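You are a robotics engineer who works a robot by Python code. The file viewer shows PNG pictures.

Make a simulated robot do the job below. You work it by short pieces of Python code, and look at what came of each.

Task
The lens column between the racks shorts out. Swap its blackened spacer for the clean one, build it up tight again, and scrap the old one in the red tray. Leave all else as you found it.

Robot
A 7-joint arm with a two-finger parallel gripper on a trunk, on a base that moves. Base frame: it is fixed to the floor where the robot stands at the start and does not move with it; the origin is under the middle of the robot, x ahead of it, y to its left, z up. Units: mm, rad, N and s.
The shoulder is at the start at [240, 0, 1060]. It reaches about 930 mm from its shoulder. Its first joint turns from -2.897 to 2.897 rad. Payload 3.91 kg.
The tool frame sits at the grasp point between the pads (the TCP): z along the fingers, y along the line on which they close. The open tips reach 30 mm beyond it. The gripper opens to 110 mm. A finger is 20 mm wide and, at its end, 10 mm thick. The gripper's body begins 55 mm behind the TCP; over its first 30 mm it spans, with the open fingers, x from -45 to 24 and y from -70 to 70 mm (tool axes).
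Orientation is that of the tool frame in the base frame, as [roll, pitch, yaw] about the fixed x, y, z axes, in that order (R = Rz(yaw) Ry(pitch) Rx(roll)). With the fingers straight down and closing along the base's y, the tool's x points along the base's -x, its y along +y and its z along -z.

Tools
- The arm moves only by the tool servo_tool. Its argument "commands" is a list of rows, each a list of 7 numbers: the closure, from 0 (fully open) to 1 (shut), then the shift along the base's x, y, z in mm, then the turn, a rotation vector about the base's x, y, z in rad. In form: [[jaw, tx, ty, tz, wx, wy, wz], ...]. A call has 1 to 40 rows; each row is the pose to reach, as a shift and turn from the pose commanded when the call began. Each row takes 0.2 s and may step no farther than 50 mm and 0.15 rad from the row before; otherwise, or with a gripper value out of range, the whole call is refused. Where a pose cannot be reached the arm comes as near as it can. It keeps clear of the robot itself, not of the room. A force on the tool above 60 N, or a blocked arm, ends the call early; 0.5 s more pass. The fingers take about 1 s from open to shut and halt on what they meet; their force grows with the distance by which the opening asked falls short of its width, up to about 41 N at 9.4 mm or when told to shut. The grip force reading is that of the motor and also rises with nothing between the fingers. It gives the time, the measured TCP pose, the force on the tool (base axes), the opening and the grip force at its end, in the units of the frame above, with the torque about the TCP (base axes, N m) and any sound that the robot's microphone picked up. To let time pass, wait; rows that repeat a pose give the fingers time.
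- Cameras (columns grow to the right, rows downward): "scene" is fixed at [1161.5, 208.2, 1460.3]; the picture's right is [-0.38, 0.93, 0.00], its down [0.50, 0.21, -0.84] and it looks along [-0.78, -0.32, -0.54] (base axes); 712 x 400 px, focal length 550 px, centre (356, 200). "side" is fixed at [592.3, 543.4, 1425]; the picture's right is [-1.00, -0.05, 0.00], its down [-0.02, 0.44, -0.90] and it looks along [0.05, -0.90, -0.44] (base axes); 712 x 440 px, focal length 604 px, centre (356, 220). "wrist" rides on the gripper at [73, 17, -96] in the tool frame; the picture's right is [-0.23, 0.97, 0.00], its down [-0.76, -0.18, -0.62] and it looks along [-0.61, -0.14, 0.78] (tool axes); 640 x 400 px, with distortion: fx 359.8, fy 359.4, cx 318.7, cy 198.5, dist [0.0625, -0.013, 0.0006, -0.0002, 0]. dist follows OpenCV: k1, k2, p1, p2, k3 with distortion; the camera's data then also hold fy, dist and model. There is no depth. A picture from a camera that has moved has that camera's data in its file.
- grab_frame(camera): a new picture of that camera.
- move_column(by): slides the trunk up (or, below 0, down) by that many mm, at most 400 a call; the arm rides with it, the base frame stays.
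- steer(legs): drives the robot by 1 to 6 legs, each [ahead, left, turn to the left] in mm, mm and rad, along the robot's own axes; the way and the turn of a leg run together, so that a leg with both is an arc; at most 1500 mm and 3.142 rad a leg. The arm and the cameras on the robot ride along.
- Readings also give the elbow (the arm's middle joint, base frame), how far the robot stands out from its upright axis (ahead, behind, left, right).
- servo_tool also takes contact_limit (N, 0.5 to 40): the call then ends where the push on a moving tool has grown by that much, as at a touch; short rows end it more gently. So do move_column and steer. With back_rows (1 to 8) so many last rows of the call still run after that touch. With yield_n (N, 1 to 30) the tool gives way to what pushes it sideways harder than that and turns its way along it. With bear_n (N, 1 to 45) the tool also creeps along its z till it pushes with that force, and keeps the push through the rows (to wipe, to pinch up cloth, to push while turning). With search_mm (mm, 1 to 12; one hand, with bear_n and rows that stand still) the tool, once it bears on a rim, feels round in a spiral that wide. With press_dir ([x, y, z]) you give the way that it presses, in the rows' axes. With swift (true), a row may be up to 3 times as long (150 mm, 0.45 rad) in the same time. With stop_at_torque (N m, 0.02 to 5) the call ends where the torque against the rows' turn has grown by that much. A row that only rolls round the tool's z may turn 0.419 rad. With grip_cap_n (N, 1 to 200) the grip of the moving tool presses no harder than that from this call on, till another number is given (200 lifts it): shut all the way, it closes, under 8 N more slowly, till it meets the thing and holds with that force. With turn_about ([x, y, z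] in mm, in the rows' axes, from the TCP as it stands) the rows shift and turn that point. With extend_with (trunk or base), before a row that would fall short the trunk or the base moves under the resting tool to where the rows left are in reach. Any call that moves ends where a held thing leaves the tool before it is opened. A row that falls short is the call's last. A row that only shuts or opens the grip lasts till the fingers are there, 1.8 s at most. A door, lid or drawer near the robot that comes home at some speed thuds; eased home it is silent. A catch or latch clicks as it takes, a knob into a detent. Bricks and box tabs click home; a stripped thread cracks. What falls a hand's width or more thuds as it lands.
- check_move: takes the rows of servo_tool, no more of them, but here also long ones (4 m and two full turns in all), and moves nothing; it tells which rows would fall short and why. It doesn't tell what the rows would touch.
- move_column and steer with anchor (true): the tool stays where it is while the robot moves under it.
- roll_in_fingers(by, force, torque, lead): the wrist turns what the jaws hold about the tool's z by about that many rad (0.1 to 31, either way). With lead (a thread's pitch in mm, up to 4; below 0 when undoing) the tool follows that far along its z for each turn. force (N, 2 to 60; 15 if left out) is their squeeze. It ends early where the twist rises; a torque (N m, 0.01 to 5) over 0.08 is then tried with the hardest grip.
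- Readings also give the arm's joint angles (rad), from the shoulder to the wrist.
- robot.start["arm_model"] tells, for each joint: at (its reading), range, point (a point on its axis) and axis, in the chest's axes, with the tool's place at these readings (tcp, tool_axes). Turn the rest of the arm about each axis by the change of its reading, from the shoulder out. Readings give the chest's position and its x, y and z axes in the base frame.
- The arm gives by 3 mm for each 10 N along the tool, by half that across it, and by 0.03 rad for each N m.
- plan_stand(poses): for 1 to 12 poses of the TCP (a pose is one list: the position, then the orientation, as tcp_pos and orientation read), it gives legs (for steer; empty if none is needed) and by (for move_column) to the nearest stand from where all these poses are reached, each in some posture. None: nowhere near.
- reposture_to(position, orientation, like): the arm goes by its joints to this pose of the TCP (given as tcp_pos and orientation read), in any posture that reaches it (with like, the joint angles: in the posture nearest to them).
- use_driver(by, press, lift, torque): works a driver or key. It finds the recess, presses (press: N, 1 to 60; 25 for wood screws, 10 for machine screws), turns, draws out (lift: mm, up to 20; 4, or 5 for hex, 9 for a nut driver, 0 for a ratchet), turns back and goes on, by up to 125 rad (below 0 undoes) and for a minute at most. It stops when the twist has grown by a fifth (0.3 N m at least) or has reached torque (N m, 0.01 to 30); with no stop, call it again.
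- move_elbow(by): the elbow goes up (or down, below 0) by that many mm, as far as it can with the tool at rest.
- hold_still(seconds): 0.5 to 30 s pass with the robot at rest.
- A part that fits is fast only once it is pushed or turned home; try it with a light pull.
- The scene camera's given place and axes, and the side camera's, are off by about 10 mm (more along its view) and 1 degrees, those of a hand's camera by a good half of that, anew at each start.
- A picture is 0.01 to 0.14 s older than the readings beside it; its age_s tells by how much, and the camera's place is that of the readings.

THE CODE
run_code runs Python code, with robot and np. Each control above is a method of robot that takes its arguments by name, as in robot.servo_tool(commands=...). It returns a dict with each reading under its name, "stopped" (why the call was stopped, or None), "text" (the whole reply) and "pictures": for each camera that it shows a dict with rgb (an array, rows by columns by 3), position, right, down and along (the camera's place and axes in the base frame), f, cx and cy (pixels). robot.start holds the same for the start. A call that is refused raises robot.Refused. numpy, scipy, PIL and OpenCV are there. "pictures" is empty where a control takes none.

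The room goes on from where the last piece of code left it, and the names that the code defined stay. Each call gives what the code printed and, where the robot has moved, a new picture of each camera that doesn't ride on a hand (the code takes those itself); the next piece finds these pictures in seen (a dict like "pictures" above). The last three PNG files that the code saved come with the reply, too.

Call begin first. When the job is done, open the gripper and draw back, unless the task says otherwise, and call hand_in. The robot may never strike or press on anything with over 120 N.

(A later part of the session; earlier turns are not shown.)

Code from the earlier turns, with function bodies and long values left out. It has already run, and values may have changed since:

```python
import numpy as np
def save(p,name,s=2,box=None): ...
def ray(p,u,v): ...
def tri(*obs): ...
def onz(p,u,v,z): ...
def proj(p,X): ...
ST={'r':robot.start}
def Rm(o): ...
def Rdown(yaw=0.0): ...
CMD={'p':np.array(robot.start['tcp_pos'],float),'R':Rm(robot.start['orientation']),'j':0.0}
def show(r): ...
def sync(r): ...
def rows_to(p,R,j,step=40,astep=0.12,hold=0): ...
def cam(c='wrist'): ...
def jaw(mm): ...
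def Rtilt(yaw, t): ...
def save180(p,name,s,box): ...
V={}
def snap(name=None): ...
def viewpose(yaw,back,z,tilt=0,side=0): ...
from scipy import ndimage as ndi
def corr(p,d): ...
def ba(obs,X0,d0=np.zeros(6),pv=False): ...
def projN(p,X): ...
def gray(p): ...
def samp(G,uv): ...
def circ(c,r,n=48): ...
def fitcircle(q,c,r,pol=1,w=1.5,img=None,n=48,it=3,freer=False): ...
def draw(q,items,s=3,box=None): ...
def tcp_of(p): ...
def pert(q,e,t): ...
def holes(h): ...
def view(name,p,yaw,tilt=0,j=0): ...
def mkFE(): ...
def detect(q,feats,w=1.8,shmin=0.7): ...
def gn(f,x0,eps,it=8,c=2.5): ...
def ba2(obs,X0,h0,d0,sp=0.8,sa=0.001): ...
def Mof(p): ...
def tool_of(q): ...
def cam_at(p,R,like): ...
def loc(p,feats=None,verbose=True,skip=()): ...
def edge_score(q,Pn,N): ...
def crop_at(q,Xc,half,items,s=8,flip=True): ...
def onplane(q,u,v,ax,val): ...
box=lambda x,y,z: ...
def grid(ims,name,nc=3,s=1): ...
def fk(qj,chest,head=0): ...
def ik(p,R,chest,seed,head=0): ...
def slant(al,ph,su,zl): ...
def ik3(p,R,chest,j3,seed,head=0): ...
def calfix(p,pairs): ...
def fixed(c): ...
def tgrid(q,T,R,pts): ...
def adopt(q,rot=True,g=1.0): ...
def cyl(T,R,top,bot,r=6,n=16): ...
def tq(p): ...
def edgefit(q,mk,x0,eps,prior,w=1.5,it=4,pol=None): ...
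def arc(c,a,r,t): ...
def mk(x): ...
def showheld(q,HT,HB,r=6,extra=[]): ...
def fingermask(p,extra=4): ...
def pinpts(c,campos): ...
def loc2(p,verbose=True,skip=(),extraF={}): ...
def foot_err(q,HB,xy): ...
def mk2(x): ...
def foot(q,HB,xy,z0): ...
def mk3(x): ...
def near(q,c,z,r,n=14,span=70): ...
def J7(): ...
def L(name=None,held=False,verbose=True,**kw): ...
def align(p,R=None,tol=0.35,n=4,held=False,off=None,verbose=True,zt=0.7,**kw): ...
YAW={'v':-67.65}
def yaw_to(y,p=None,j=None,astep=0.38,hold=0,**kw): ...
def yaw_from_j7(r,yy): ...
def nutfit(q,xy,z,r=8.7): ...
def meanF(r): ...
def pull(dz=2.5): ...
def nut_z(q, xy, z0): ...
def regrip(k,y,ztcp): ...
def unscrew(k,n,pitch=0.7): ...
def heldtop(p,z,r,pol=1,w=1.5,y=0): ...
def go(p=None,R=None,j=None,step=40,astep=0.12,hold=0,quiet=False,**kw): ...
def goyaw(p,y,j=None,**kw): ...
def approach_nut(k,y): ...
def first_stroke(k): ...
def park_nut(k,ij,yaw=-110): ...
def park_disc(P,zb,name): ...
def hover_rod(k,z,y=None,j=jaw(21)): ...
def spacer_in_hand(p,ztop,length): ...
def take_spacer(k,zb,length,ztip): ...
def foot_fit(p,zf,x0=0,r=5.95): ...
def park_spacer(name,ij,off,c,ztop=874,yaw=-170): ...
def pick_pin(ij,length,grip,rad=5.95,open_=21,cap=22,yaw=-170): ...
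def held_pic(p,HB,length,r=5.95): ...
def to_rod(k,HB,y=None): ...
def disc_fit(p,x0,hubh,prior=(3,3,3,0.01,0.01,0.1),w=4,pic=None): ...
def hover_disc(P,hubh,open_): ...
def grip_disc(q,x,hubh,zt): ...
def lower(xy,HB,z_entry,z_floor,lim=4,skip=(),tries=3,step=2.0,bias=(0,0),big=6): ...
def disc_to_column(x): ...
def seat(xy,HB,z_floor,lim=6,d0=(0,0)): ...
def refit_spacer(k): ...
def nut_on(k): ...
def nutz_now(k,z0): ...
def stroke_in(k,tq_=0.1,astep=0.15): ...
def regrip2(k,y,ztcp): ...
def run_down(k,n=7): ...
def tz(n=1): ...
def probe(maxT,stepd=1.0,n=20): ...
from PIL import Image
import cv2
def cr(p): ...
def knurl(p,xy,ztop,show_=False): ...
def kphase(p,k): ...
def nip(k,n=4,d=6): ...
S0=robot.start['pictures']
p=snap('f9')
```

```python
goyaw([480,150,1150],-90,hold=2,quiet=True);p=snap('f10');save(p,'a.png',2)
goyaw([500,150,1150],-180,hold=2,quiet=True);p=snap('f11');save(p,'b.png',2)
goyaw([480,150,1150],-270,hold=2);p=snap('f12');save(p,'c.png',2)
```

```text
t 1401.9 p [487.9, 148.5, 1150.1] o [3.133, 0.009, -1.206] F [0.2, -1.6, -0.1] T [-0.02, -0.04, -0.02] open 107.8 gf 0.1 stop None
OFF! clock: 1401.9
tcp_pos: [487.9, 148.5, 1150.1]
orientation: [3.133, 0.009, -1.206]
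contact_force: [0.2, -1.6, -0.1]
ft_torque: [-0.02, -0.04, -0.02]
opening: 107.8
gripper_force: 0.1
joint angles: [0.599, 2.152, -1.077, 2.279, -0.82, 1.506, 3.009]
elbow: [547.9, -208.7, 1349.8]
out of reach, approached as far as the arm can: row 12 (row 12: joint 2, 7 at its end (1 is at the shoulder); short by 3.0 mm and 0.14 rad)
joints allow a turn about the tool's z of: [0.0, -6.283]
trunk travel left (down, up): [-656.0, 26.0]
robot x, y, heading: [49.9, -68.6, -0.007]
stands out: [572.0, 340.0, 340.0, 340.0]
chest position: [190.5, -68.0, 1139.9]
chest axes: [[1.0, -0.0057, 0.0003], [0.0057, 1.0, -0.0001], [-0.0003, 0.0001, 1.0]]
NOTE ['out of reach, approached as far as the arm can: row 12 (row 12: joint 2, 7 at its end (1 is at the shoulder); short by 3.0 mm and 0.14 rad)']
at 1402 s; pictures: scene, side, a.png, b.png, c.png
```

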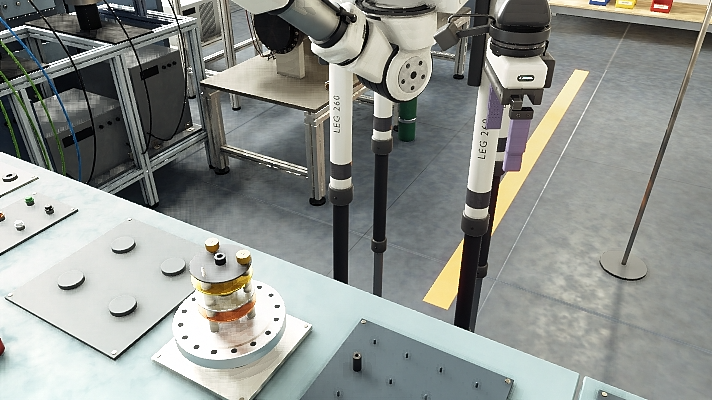

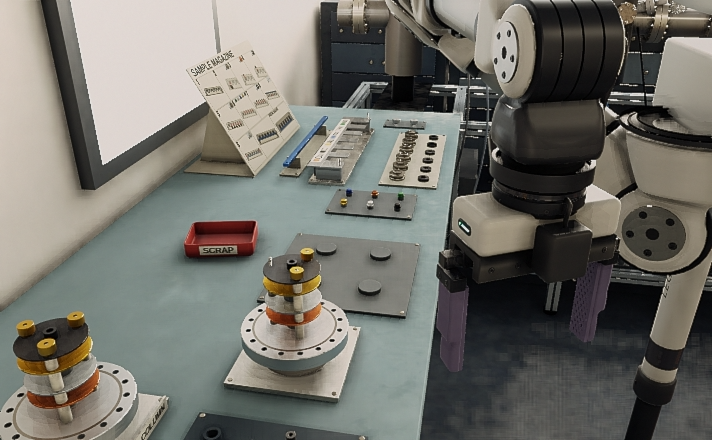

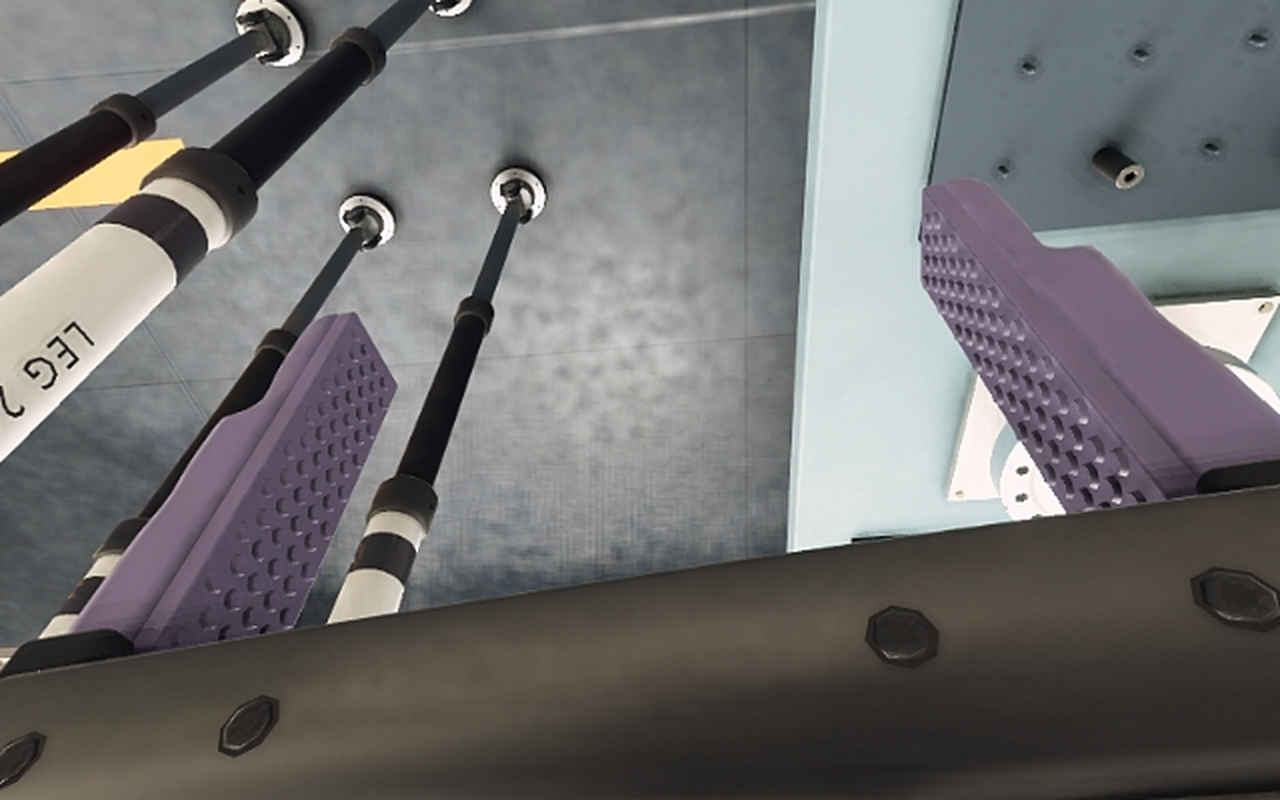

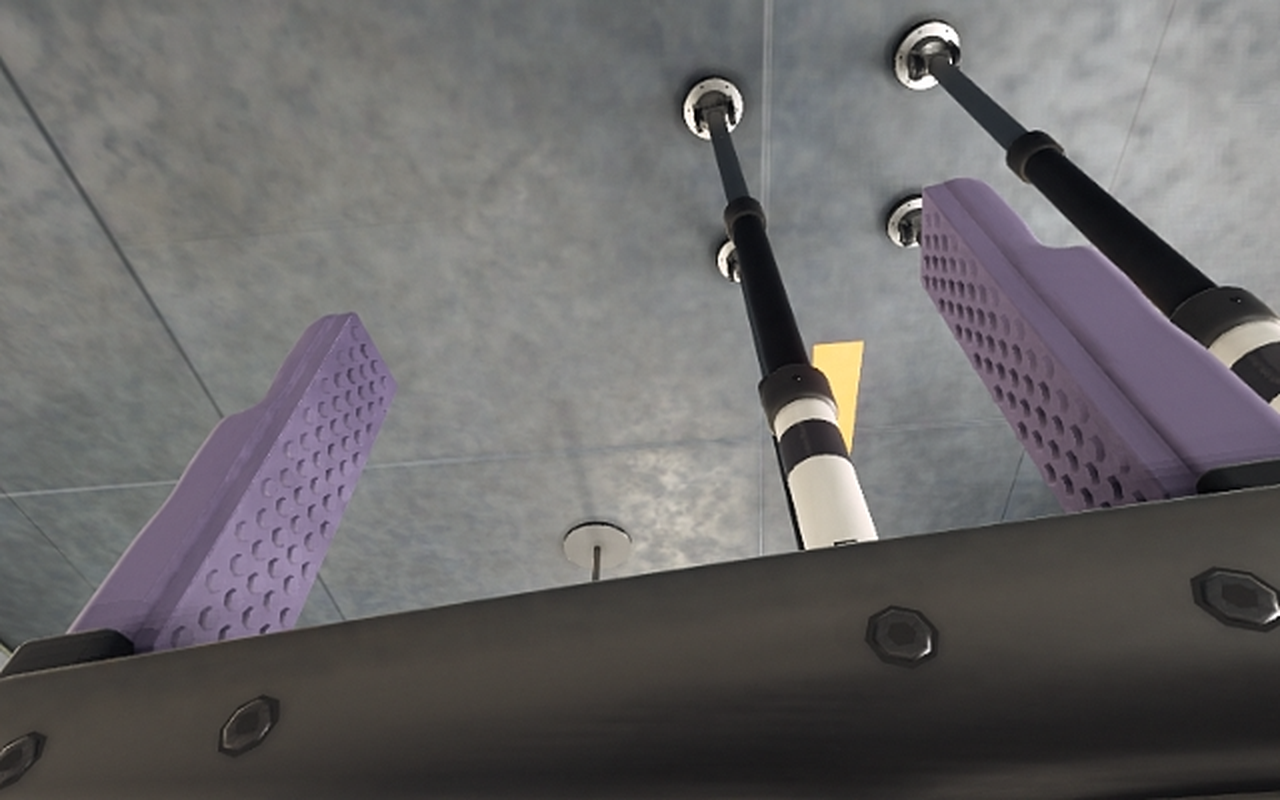

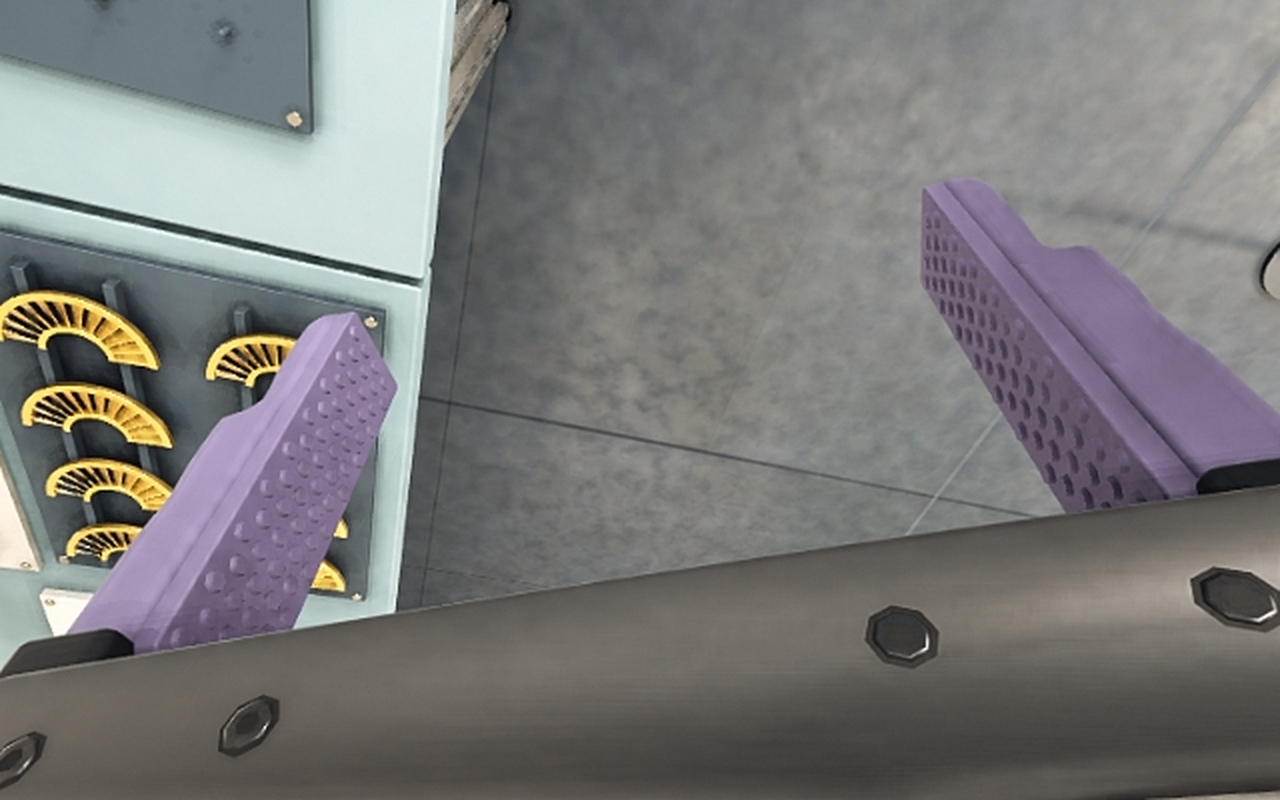

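```python
goyaw([620,120,1150],-180,hold=1,quiet=True);sync(ST['r']);YAW['v']=-180;go([700,100,1200],Rdown(np.radians(-180)),hold=2)
def yel(a):
    a=a.astype(float);return ((a[...,0]+a[...,1])/2-a[...,2])/(a.mean(2)+25)
for c,f in(('scene','a.png'),('side','b.png')):
    a=np.mean([robot.grab_frame(camera=c)['pictures'][c]['rgb'].astype(float) for i in range(4)],0);b=S0[c]['rgb'].astype(float)
    d=cv2.GaussianBlur(yel(a)-yel(b),(0,0),0.8)
    im=np.vstack([(255*(a/255)**0.7),np.repeat((d*800).clip(0,255)[...,None],3,2)]).astype(np.uint8)
    Image.fromarray(im).resize((im.shape[1]*2,im.shape[0]*2),Image.LANCZOS).save(f)
for n in ['f%d'%i for i in range(13)]:
    p=V[n];y=cv2.GaussianBlur(yel(p['rgb']),(0,0),0.7);y=y-cv2.medianBlur(y.astype(np.float32),5)*0-cv2.GaussianBlur(y,(0,0),8)
    lab,nl=ndi.label(y>0.15)
    out=[]
    for i in range(1,nl+1):
        m=lab==i
        if m.sum()<60:
            v,u=np.argwhere(m).mean(0);out.append((int(u),int(v),int(m.sum())))
    print(n,out)
```

```text
OFF! clock: 1405.3
tcp_pos: [628.5, 119.9, 1150.2]
orientation: [3.138, 0.007, 0.365]
contact_force: [-0.5, -0.1, -0.8]
ft_torque: [0.02, -0.01, -0.03]
opening: 107.8
gripper_force: 0.0
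joint angles: [0.559, 1.848, -1.147, 2.016, -1.121, 1.817, 1.203]
elbow: [595.8, -224.5, 1256.6]
joints allow a turn about the tool's z of: [1.92, -4.189]
trunk travel left (down, up): [-656.0, 26.0]
robot x, y, heading: [49.9, -68.6, -0.007]
stands out: [677.0, 340.0, 340.0, 340.0]
chest position: [189.6, -68.4, 1142.7]
chest axes: [[1.0, -0.0058, 0.0002], [0.0058, 1.0, 0.0], [-0.0002, 0.0, 1.0]]
t 1406.5 p [698.3, 99.7, 1200.0] o [-3.141, 0.002, -0.006] F [0.1, -0.4, -1.2] T [-0.01, 0.03, 0.01] open 107.8 gf 0.0 stop None
f0 [(422, 20, 29), (302, 115, 1), (304, 115, 2), (306, 116, 2), (285, 171, 4), (433, 217, 34), (445, 251, 27), (444, 258, 2)]
f1 [(619, 47, 3), (606, 52, 14), (18, 81, 1), (282, 86, 1), (283, 87, 2), (282, 89, 1), (389, 95, 6), (2, 95, 11), (441, 100, 1), (225, 110, 2), (327, 265, 1), (326, 266, 1)]
f2 [(633, 1, 48), (501, 28, 21), (572, 48, 1), (15, 51, 2), (7, 54, 1), (8, 55, 1), (393, 68, 14), (212, 86, 11), (223, 127, 1), (333, 210, 1), (1, 231, 44)]
f3 [(131, 1, 24), (94, 49, 2), (129, 51, 4), (131, 53, 2), (33, 55, 1), (73, 62, 2), (110, 63, 1), (136, 65, 6), (76, 70, 17), (111, 66, 2), (119, 69, 17), (5, 72, 42), (138, 71, 1), (59, 73, 15), (117, 73, 7), (122, 75, 1), (78, 82, 30), (115, 77, 7), (418, 76, 8), (59, 78, 14), (2, 78, 10), (10, 80, 27), (51, 78, 1), (418, 79, 2), (67, 81, 1), (46, 82, 7), (56, 82, 1), (71, 84, 23), (124, 82, 1), (0, 83, 2), (58, 83, 1), (3, 84, 1), (6, 85, 2), (62, 85, 2), (434, 127, 4), (163, 136, 7), (135, 140, 2), (139, 141, 1), (168, 141, 1), (272, 142, 2), (170, 145, 7), (115, 144, 1), (116, 145, 1), (117, 147, 5), (119, 149, 1), (172, 152, 9), (122, 158, 13), (100, 160, 1), (96, 163, 8), (49, 164, 1), (47, 167, 1), (45, 168, 3), (5, 169, 1), (404, 234, 1)]
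f4 [(94, 6, 3), (485, 53, 14), (304, 72, 13), (336, 153, 6), (465, 157, 13), (455, 158, 8), (382, 165, 3), (396, 169, 1), (397, 170, 1), (400, 172, 6), (461, 175, 3), (467, 179, 9), (447, 180, 1), (381, 182, 1), (384, 183, 1), (369, 184, 1), (385, 184, 1), (368, 185, 1), (460, 197, 21), (470, 200, 2), (472, 201, 1), (460, 216, 3), (385, 220, 1), (386, 221, 2), (463, 233, 1), (464, 234, 2), (453, 246, 1), (454, 247, 1), (383, 249, 1), (369, 250, 2), (426, 250, 2), (368, 252, 1), (368, 278, 1)]
f5 [(157, 0, 4), (232, 0, 1), (223, 1, 4), (81, 3, 1), (165, 5, 3), (167, 7, 1), (233, 9, 26), (83, 12, 43), (86, 8, 1), (170, 10, 14), (167, 10, 1), (238, 10, 3), (164, 11, 1), (230, 12, 1), (240, 12, 1), (229, 13, 1), (175, 14, 1), (224, 18, 35), (245, 15, 1), (99, 17, 1), (177, 17, 1), (6, 18, 1), (15, 19, 1), (7, 20, 1), (81, 22, 3), (216, 21, 1), (228, 23, 19), (32, 22, 2), (218, 22, 1), (219, 23, 1), (220, 24, 1), (13, 26, 2), (15, 26, 1), (184, 26, 1), (152, 27, 1), (14, 31, 13), (42, 30, 1), (187, 31, 1), (86, 32, 2), (89, 33, 1), (226, 33, 1), (15, 35, 2), (161, 35, 1), (19, 36, 3), (94, 36, 1), (227, 38, 6), (22, 37, 1), (95, 37, 1), (190, 43, 7), (171, 45, 14), (234, 46, 23), (128, 48, 9), (165, 46, 1), (102, 47, 1), (219, 51, 40), (230, 50, 9), (68, 62, 52), (170, 51, 10), (110, 51, 13), (121, 54, 37), (162, 53, 4), (226, 54, 10), (174, 53, 1), (176, 53, 1), (191, 54, 3), (49, 56, 25), (129, 58, 11), (169, 56, 13), (237, 55, 2), (109, 56, 7), (60, 59, 37), (249, 57, 1), (100, 59, 5), (174, 59, 1), (218, 60, 3), (107, 61, 9), (57, 65, 45), (219, 62, 2), (38, 63, 3), (94, 63, 1), (46, 65, 10), (37, 65, 1), (115, 65, 3), (187, 67, 1), (50, 68, 1), (52, 69, 2), (67, 78, 1), (66, 79, 2), (257, 106, 12), (232, 109, 3), (234, 114, 3), (266, 115, 1), (210, 118, 6), (238, 119, 2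), (213, 120, 1), (373, 121, 7), (73, 122, 1), (158, 123, 11), (130, 128, 2), (163, 131, 7), (110, 135, 14), (167, 139, 3), (246, 138, 1), (242, 139, 9), (115, 146, 16), (168, 144, 5), (194, 143, 1), (191, 144, 7), (99, 146, 11), (241, 147, 1), (242, 148, 2), (249, 152, 22), (89, 152, 2), (243, 152, 1), (87, 153, 3), (503, 213, 3), (505, 215, 1), (425, 269, 22)]
f6 [(368, 23, 19), (269, 61, 14), (438, 83, 2), (158, 115, 1), (213, 118, 2), (239, 205, 1)]
f7 [(154, 17, 12), (339, 68, 11), (466, 165, 5), (213, 181, 4)]
f8 [(42, 28, 1), (72, 47, 1), (73, 49, 4), (75, 51, 1), (76, 52, 1), (79, 56, 1), (81, 59, 1), (82, 60, 1), (94, 75, 2), (95, 77, 1), (405, 90, 2)]
f9 [(515, 104, 25), (603, 130, 18), (406, 146, 12), (614, 146, 1), (609, 150, 2), (230, 160, 7), (612, 161, 1), (264, 220, 5), (479, 242, 3), (399, 261, 1), (262, 270, 1), (147, 314, 3), (2, 327, 42)]
f10 [(52, 77, 25), (3, 77, 59), (43, 84, 1), (41, 85, 4), (65, 98, 2), (631, 153, 1)]
f11 [(638, 201, 9)]
f12 [(146, 59, 22), (4, 157, 6), (41, 157, 2), (1, 164, 35), (184, 160, 16), (35, 166, 1), (123, 176, 1), (53, 178, 1), (115, 179, 1), (117, 182, 1), (37, 198, 1), (64, 199, 1), (34, 200, 1), (38, 200, 1), (45, 200, 1), (36, 202, 1), (37, 241, 1), (38, 242, 2), (54, 245, 4), (49, 271, 5)]
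at 1407 s; pictures: scene, side, a.png, b.png
```

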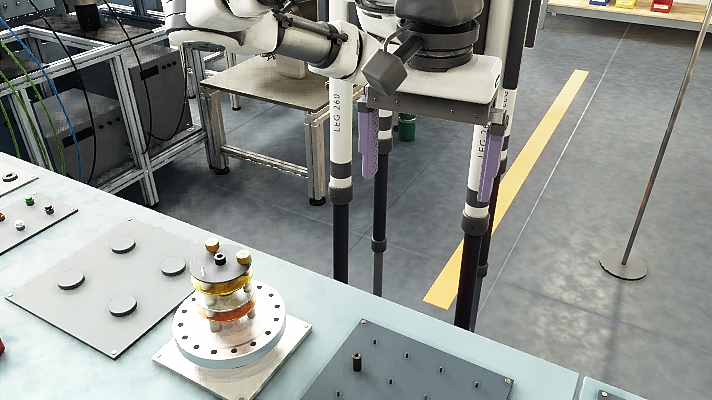

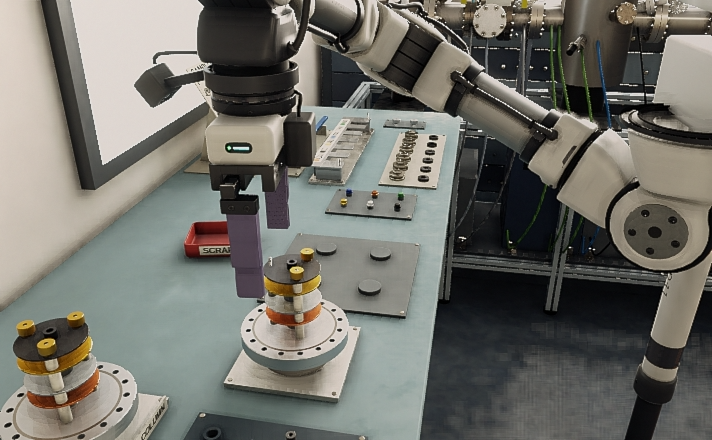

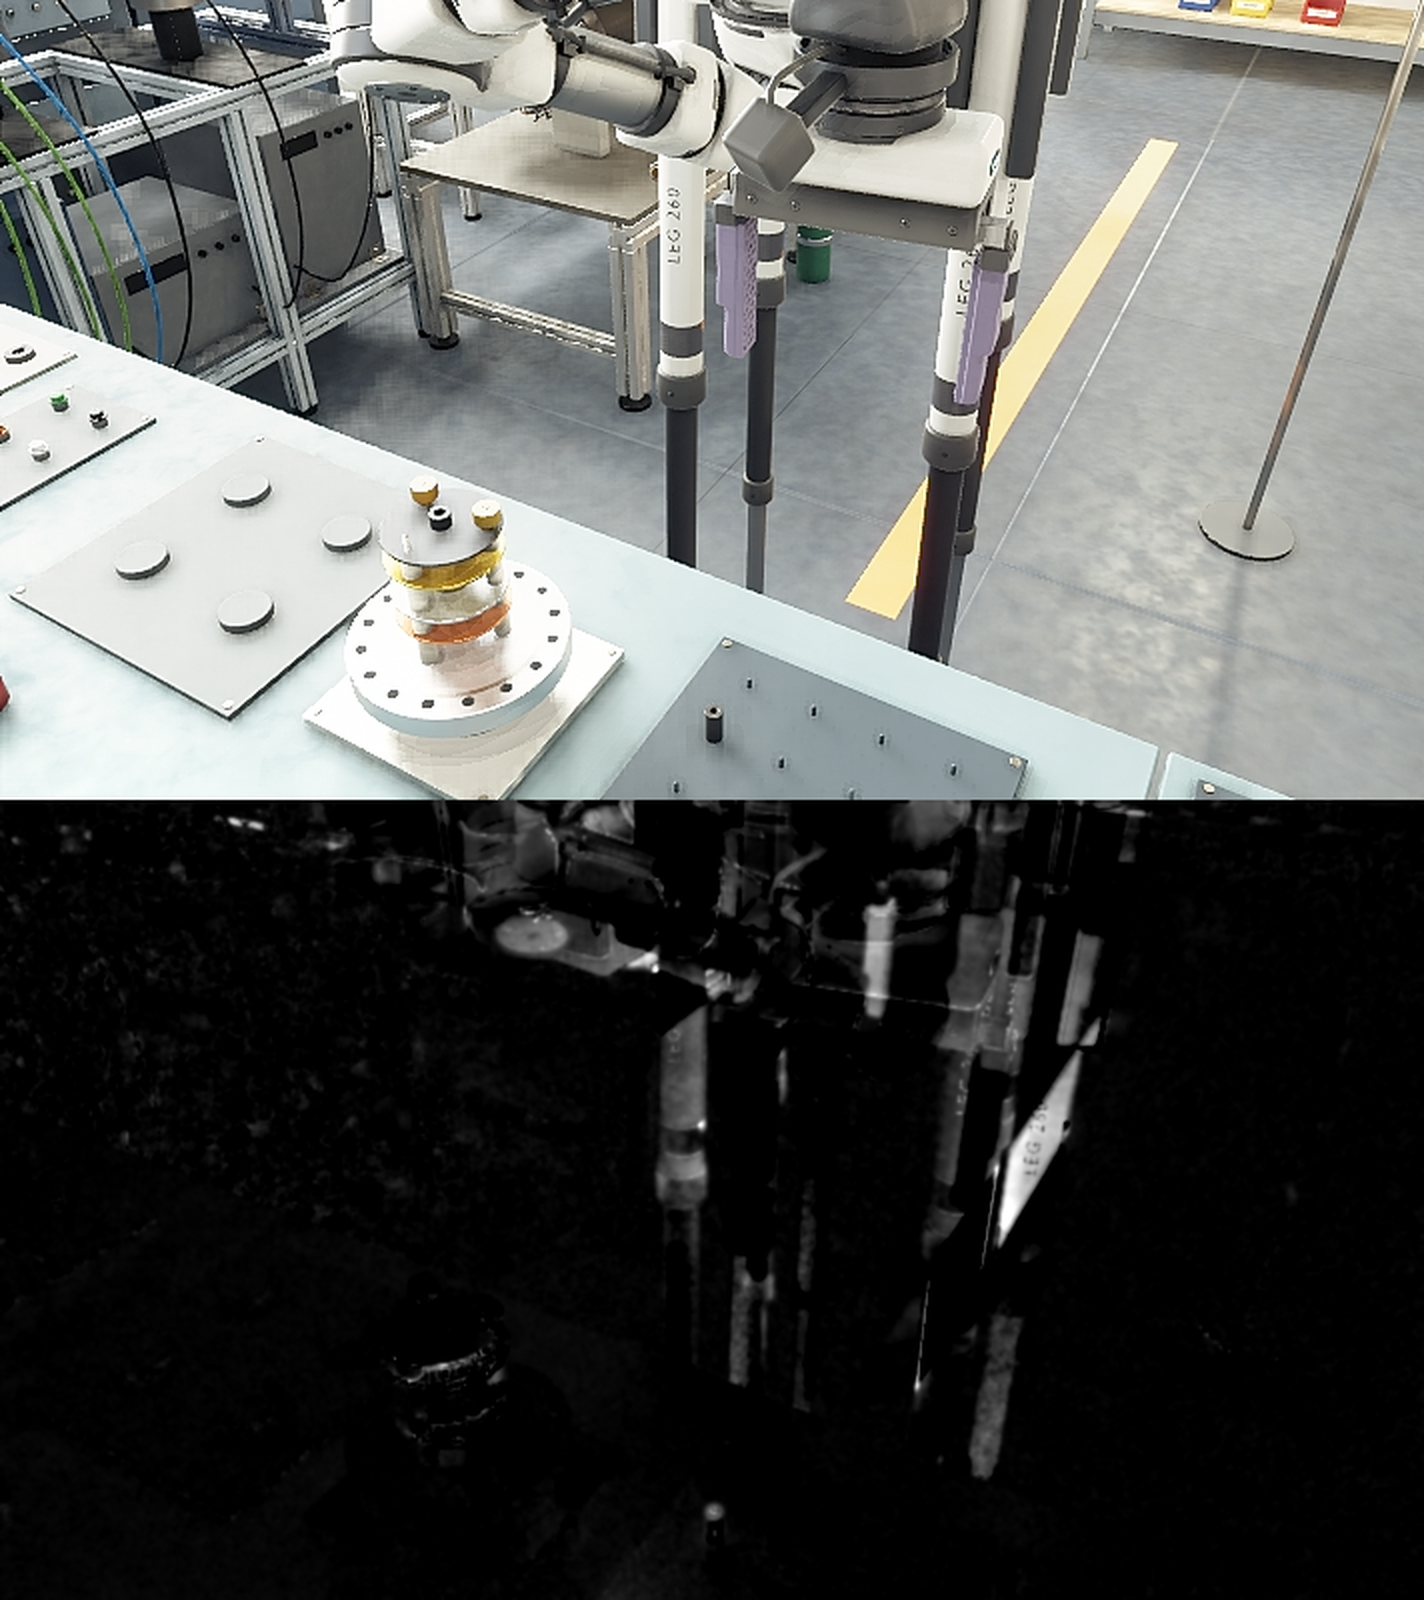

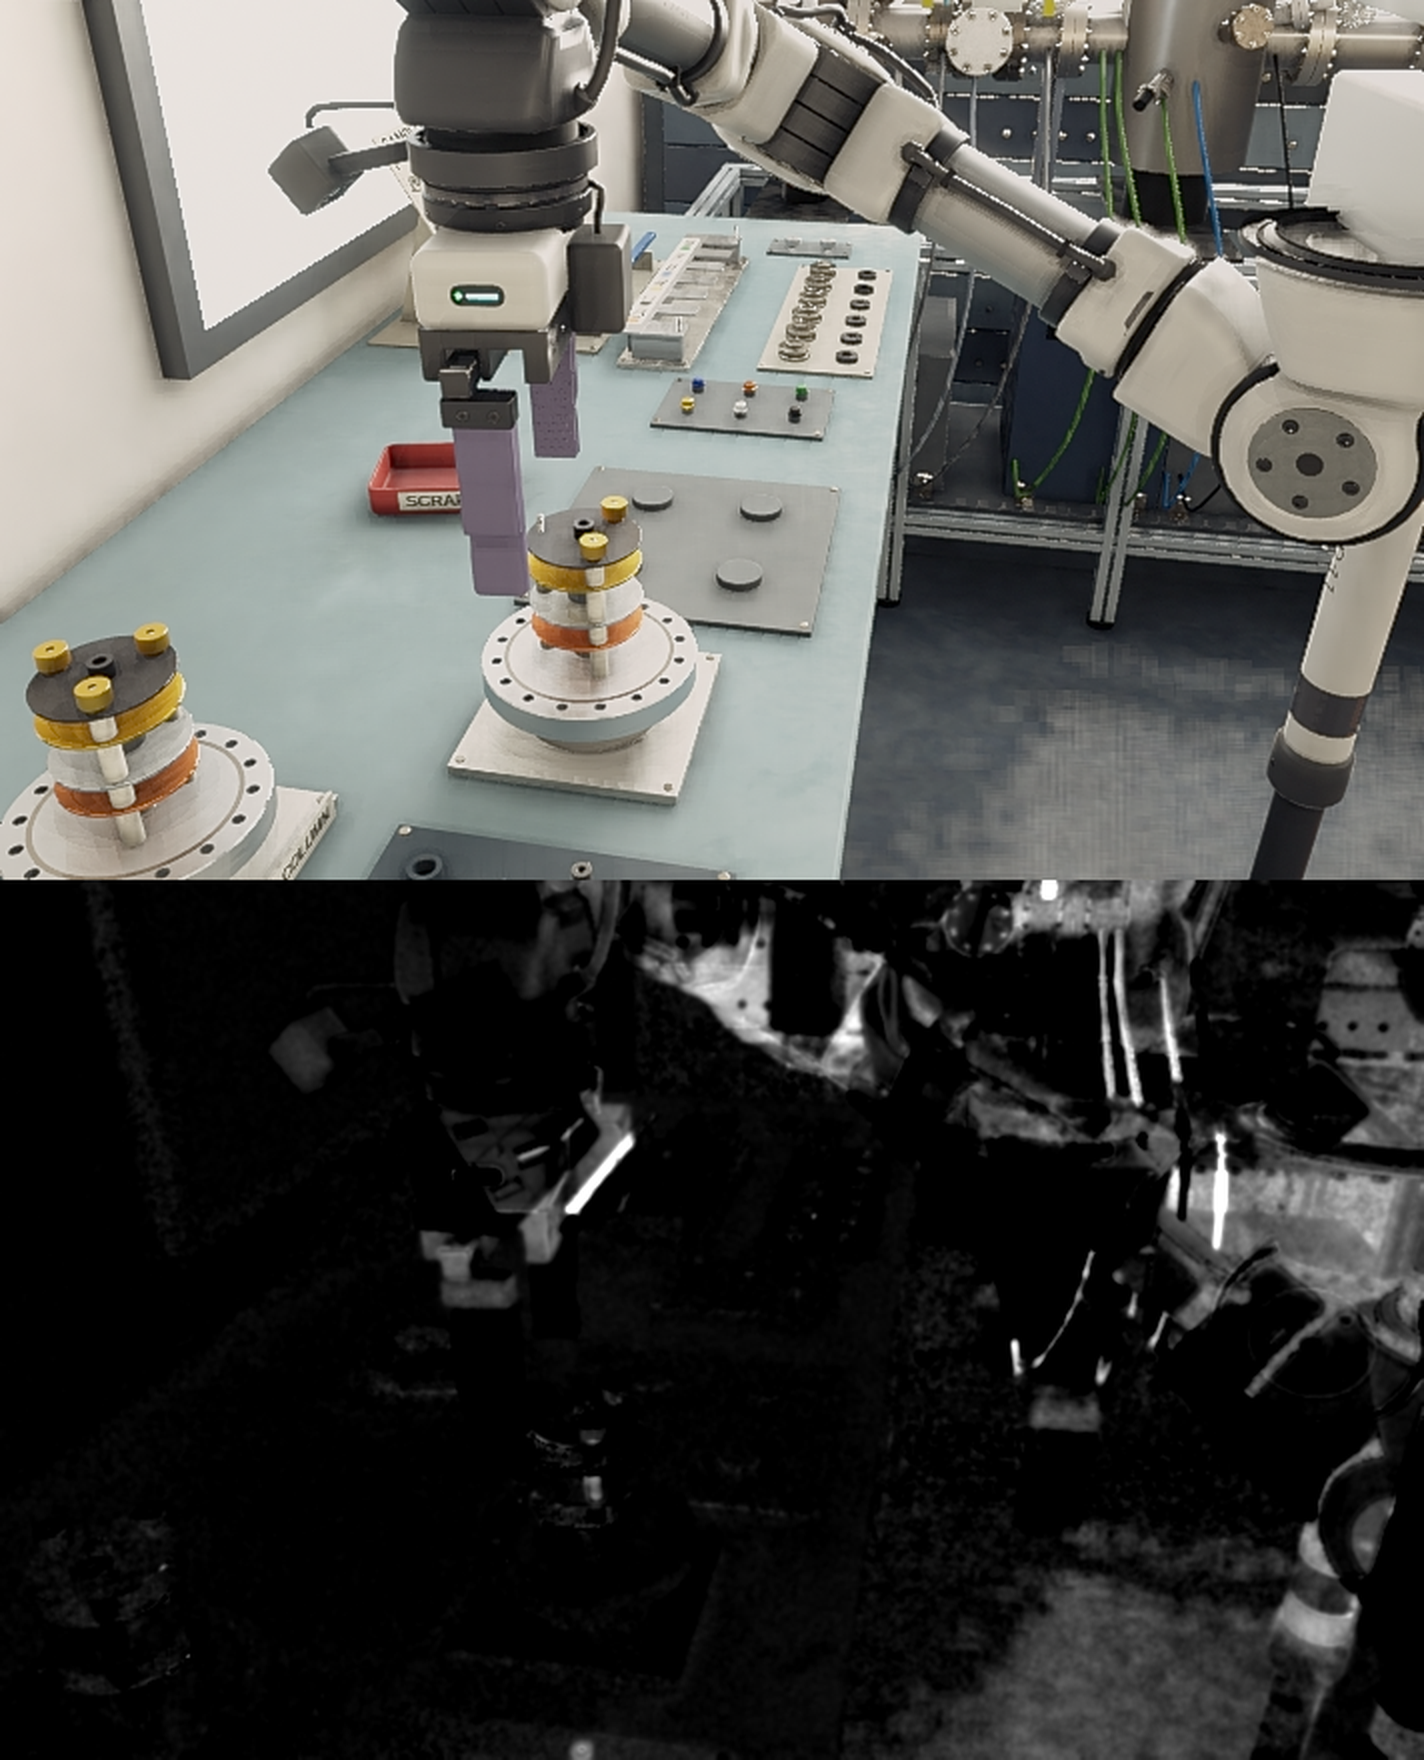

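```python
def gmask(p):
    a=p['rgb'].astype(float);H,W=a.shape[:2];v,u=np.mgrid[:H,:W]
    m=v<(340-(u/640)*97-4)
    pur=(a[...,2]>a[...,1]*1.08)&(a[...,0]>a[...,1]*1.06)
    pur=ndi.binary_opening(pur,iterations=2);pur=ndi.binary_dilation(ndi.binary_closing(pur,iterations=4),iterations=4)
    return m&~pur
print(onz(V['f9'],100,115,860),onz(V['f9'],450,84,860),onz(V['f8'],250,226,860),onz(V['f8'],480,208,860),onz(V['f4'],300,134,860))
def ortho(ps,z,x0,x1,y0,y1,res,bench=True):
    X,Y=np.meshgrid(np.arange(x1,x0,-res),np.arange(y1,y0,-res),indexing='ij');P=np.stack([X,Y,0*X+z],-1).reshape(-1,3).astype(float)
    out=np.zeros((len(P),3));out[:]=(90,0,0);best=np.full(len(P),1e9)
    for p in ps:
        o=np.array(p['position']);d=P-o;dep=d@np.array(p['along']);ok=dep>50
        xn=d@np.array(p['right'])/np.maximum(dep,1);yn=d@np.array(p['down'])/np.maximum(dep,1);ok&=(abs(xn)<1.0)&(abs(yn)<0.65)
        uv=np.zeros((len(P),2))
        if 'dist' in p: uv[ok]=projN(p,P[ok])
        else: uv=np.c_[p['f']*xn+p['cx'],p['f']*yn+p['cy']]
        H,W=p['rgb'].shape[:2];ok&=(uv[:,0]>=0)&(uv[:,0]<W-1)&(uv[:,1]>=0)&(uv[:,1]<H-1)
        ui=uv.round().astype(int);ui[~ok]=0
        if 'dist' in p: ok&=gmask(p)[ui[:,1],ui[:,0]]
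        if bench and z<800 and o[2]>830:
            for zz in(860,830):
                Q_=o+d*((zz-o[2])/d[:,2])[:,None];ok&=~((Q_[:,0]>585)&(Q_[:,0]<1250)&(Q_[:,1]>-1500))
        dist=np.linalg.norm(d,axis=1)/p['f']*np.sqrt(np.linalg.norm(d,axis=1)/abs(d[:,2]));ok&=dist<best
        out[ok]=p['rgb'][ui[ok,1],ui[ok,0]];best[ok]=dist[ok]
    return out.reshape(*X.shape,3).astype(np.uint8)
ps=[V['f%d'%i] for i in range(13)]+[seen['scene'],seen['side']]
im=ortho(ps,0,-2500,1300,-2500,2500,4.0);Image.fromarray(im).save('a.png')
im=ortho(ps[:10]+[seen['side']],862,580,1300,-1000,900,1.2);Image.fromarray(im).save('b.png')
```

```text
[ 534.9 -117.7  860. ] [585.1 271.3 860. ] [1214.8 -340.3  860. ] [1259.9   41.6  860. ] [880.9 270.9 860. ]
at 1407 s; pictures: a.png, b.png
```

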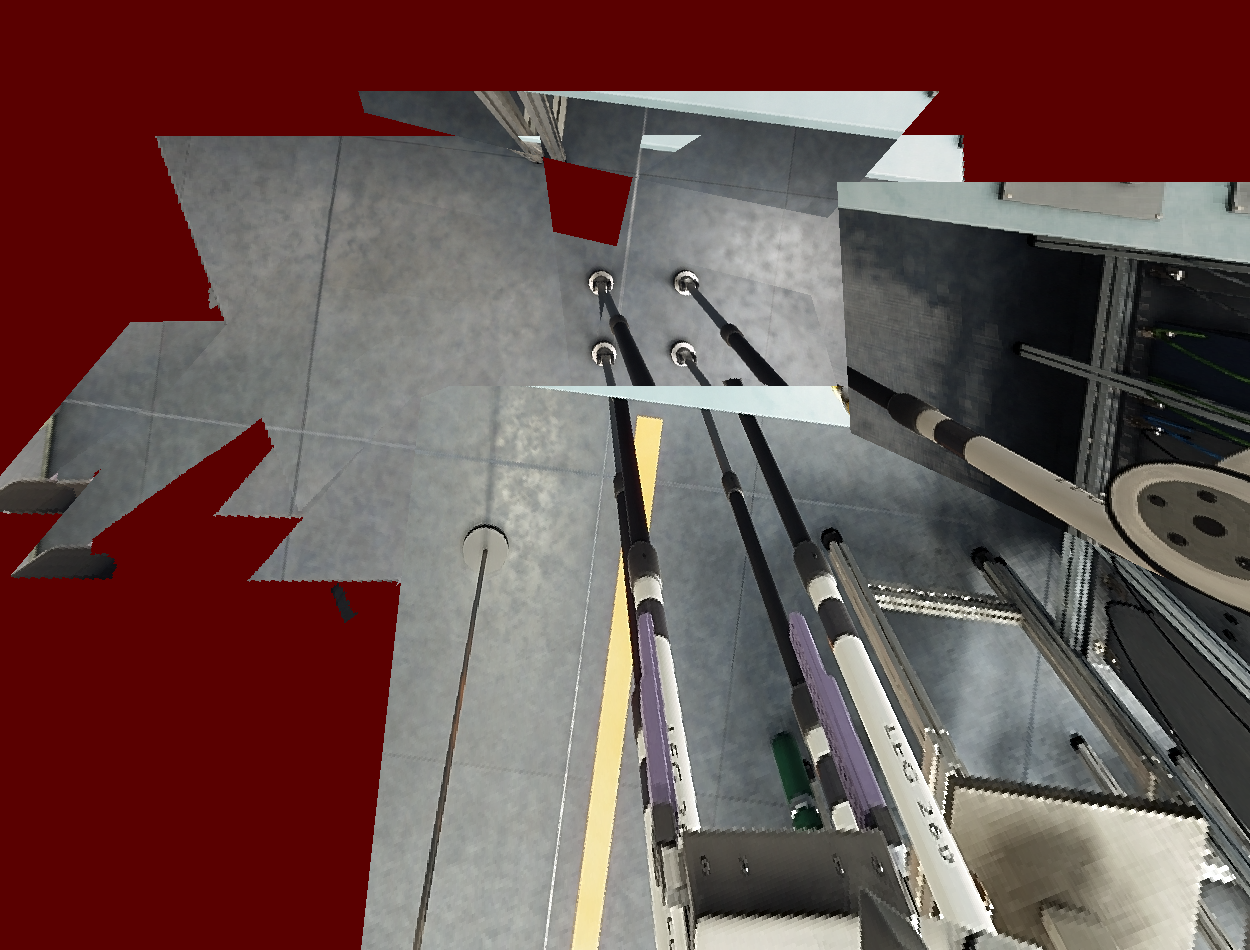

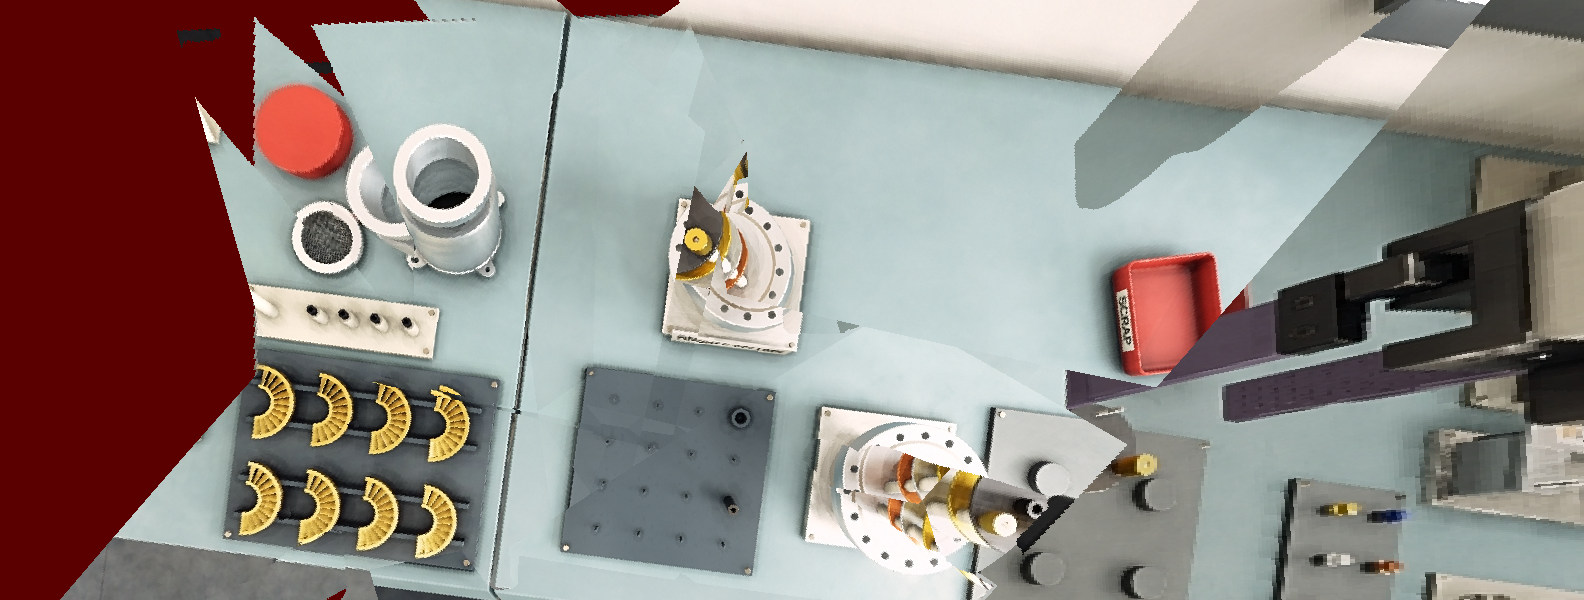

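```python
R=Rtilt(np.radians(-180),np.radians(-28));print(R.as_matrix().round(2))
print(robot.check_move(commands=rows_to(np.array([480,150,1150.]),R,CMD['j'],40,0.12,0))['text'])
```

```text
[[ 0.88  0.    0.47]
 [ 0.   -1.    0.  ]
 [ 0.47  0.   -0.88]]
every row is in reach
at 1407 s; pictures: scene, side
```

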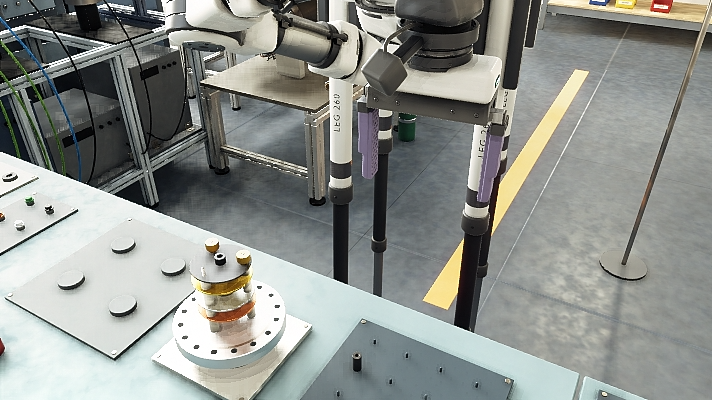

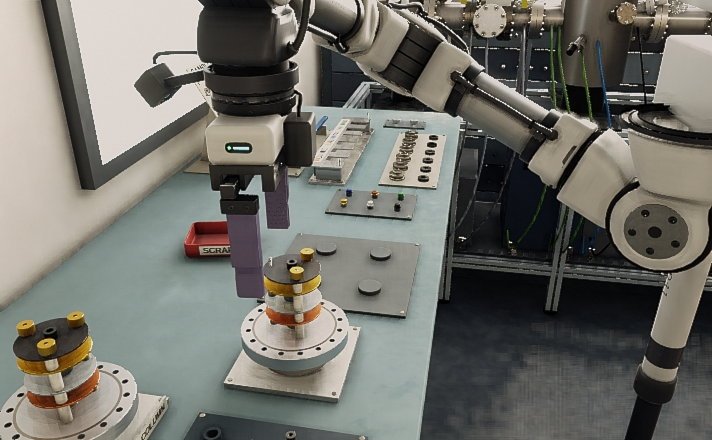

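```python
go([490,150,1130.],R,hold=2);p=snap('f13');save(p,'a.png',2)
```

```text
t 1408.5 p [489.0, 148.8, 1129.1] o [3.14, -0.493, 0.0] F [0.6, -0.3, -0.1] T [0.01, -0.02, 0.03] open 107.8 gf 0.0 stop None
at 1409 s; pictures: scene, side, a.png
```

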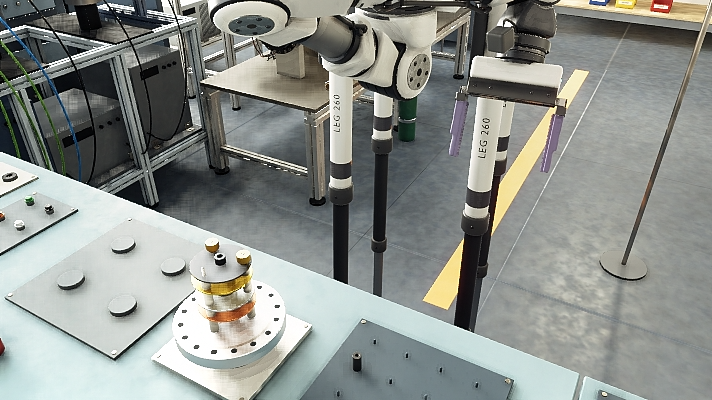

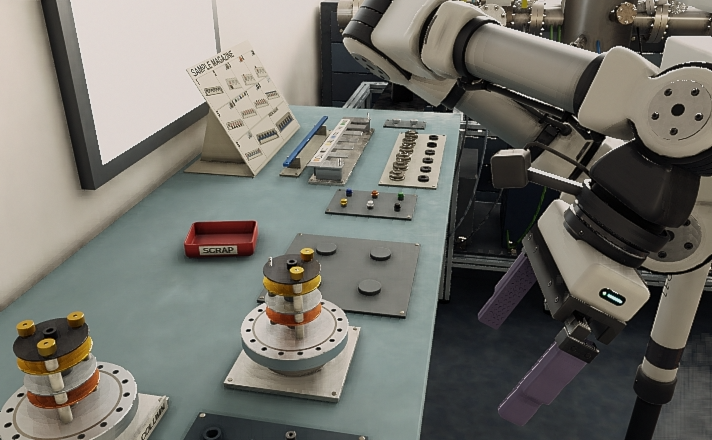

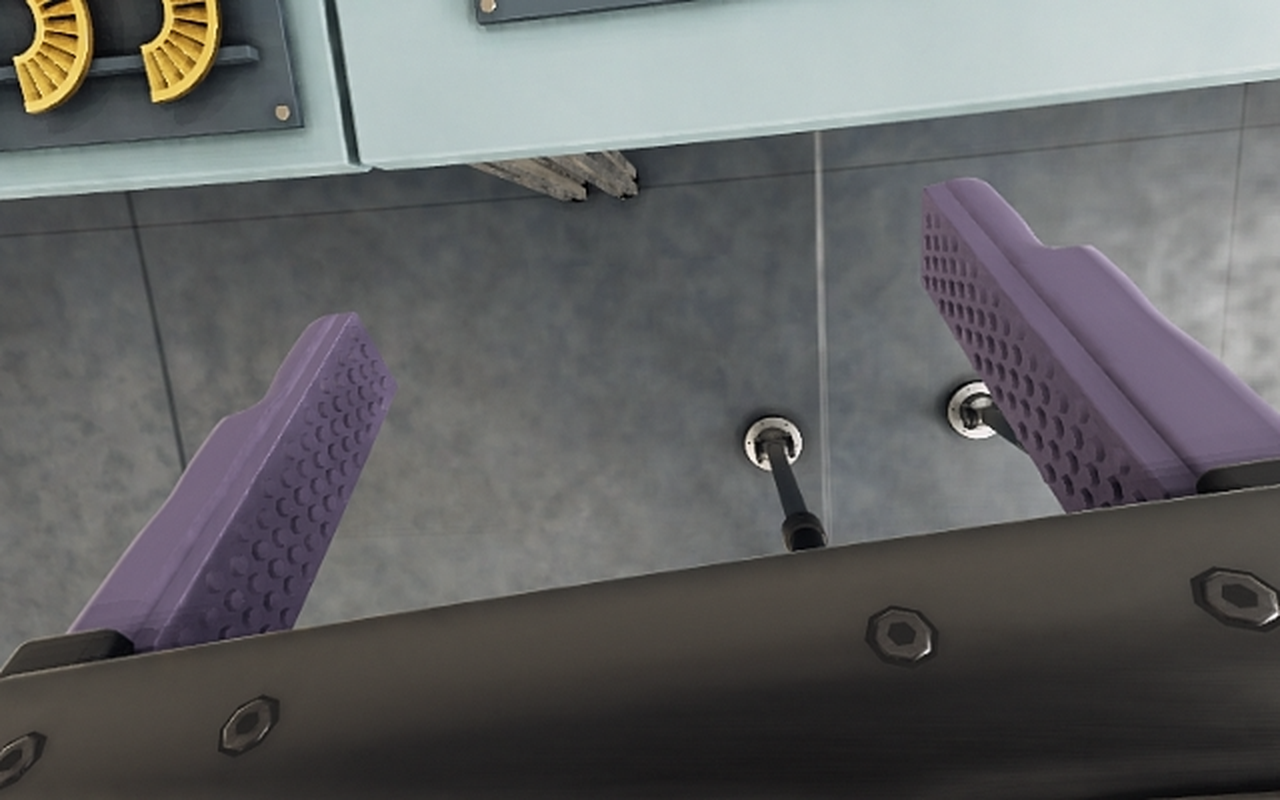

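```python
def lookpose(campos,target,roll=0):
    """tool pose so that the image point (320,130) looks from campos at target, picture's top toward the tool tip/down"""
    dt=np.array([-0.61,-0.14,0.78])*1+np.array([-0.76,-0.18,-0.62])*(-0.19);dt/=np.linalg.norm(dt)
    d=np.array(target,float)-campos;d/=np.linalg.norm(d)
    yaw=np.arctan2(d[1],d[0])-np.arctan2(-0.108,0.466)*0
    best=None
    from scipy.optimize import least_squares
    s=least_squares(lambda x:Rtilt(x[0],x[1]).apply(dt)-d,[yaw,0.3]);R=Rtilt(*s.x)
    return np.array(campos)-R.apply([73,17,-96]),R,np.degrees(s.x)
for cp,tg in(([480,-60,1010],[720,-150,880]),([740,100,1010],[968,16,880]),([900,300,1030],[968,16,880]),([800,-200,1130],[968,16,880])):
    p_,R_,a_=lookpose(np.array(cp,float),tg);print(p_.round(0),a_.round(0),'tip',(p_+R_.apply([0,0,30])).round(0))
go([560,100,1130],Rdown(np.radians(-180)),quiet=True);goyaw([600,50,1130],0,hold=1)
```

```text
[ 588. -104.  974.] [-14.  36.] tip [ 605. -108.  950.]
[847.  57. 972.] [-13.  34.] tip [864.  53. 947.]
[924. 186. 994.] [-70.  35.] tip [930. 170. 969.]
[ 865. -121. 1065.] [60. 20.] tip [ 870. -112. 1036.]
t 1414.7 p [598.5, 49.0, 1130.9] o [3.135, -0.003, 3.14] F [-0.7, 0.8, -0.8] T [0.02, 0.0, -0.04] open 107.8 gf 0.1 stop None
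at 1415 s; pictures: scene, side
```

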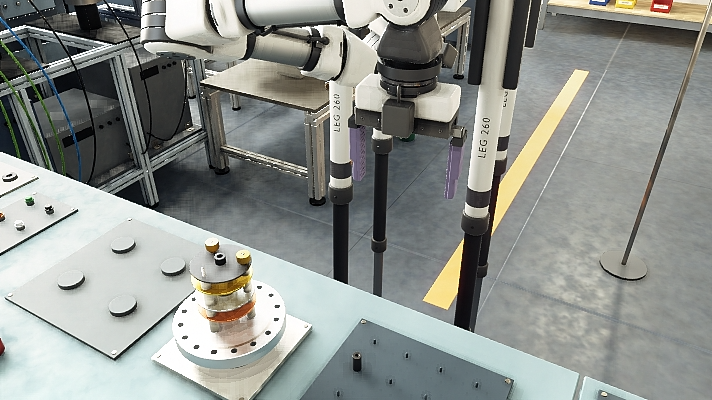

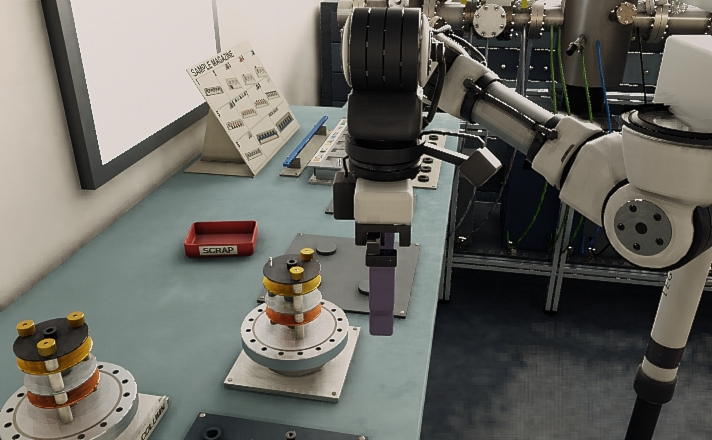

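```python
def chk(p,R):
    t=robot.check_move(commands=rows_to(np.array(p,float),R,CMD['j'],40,0.12,0))['text']
    if 'every row' not in t: print(t)
    return 'every row' in t
R=Rtilt(np.radians(-14),np.radians(36))
for p_,n,f in(([780,75,1050],None,None),([790,70,975],'f14','a.png'),([700,75,1000],None,None),([555,40,1000],None,None),([555,-100,975],'f15','b.png'),([555,40,1000],None,None),([700,120,1050],None,None)):
    if not chk(p_,R): break
    r=go(p_,R,step=25,hold=2 if n else 0,quiet=True)
    if r['stopped']: break
    if n: save(snap(n),f,2)
R=Rtilt(np.radians(-70),np.radians(35))
if chk([900,200,1030],R):
    go([900,200,1030],R,step=25,quiet=True);go([924,200,994],R,step=20,hold=2);save(snap('f16'),'c.png',2)
YAW['v']=-70
```

```text
would fall short: row 2, 3, 4 (row 2: joint 4 at its end (1 is at the shoulder); short by 4.0 mm and 0.0 rad; the last pose is in reach with the trunk moved by -200.0 mm; with extend_with the robot looks for a place from which the rows are in reach)
t 1423.1 p [922.4, 198.7, 993.9] o [-3.14, 0.608, 1.921] F [-0.2, 0.3, 0.9] T [-0.01, 0.01, 0.0] open 107.8 gf 0.1 stop None
at 1423 s; pictures: scene, side, a.png, c.png
```

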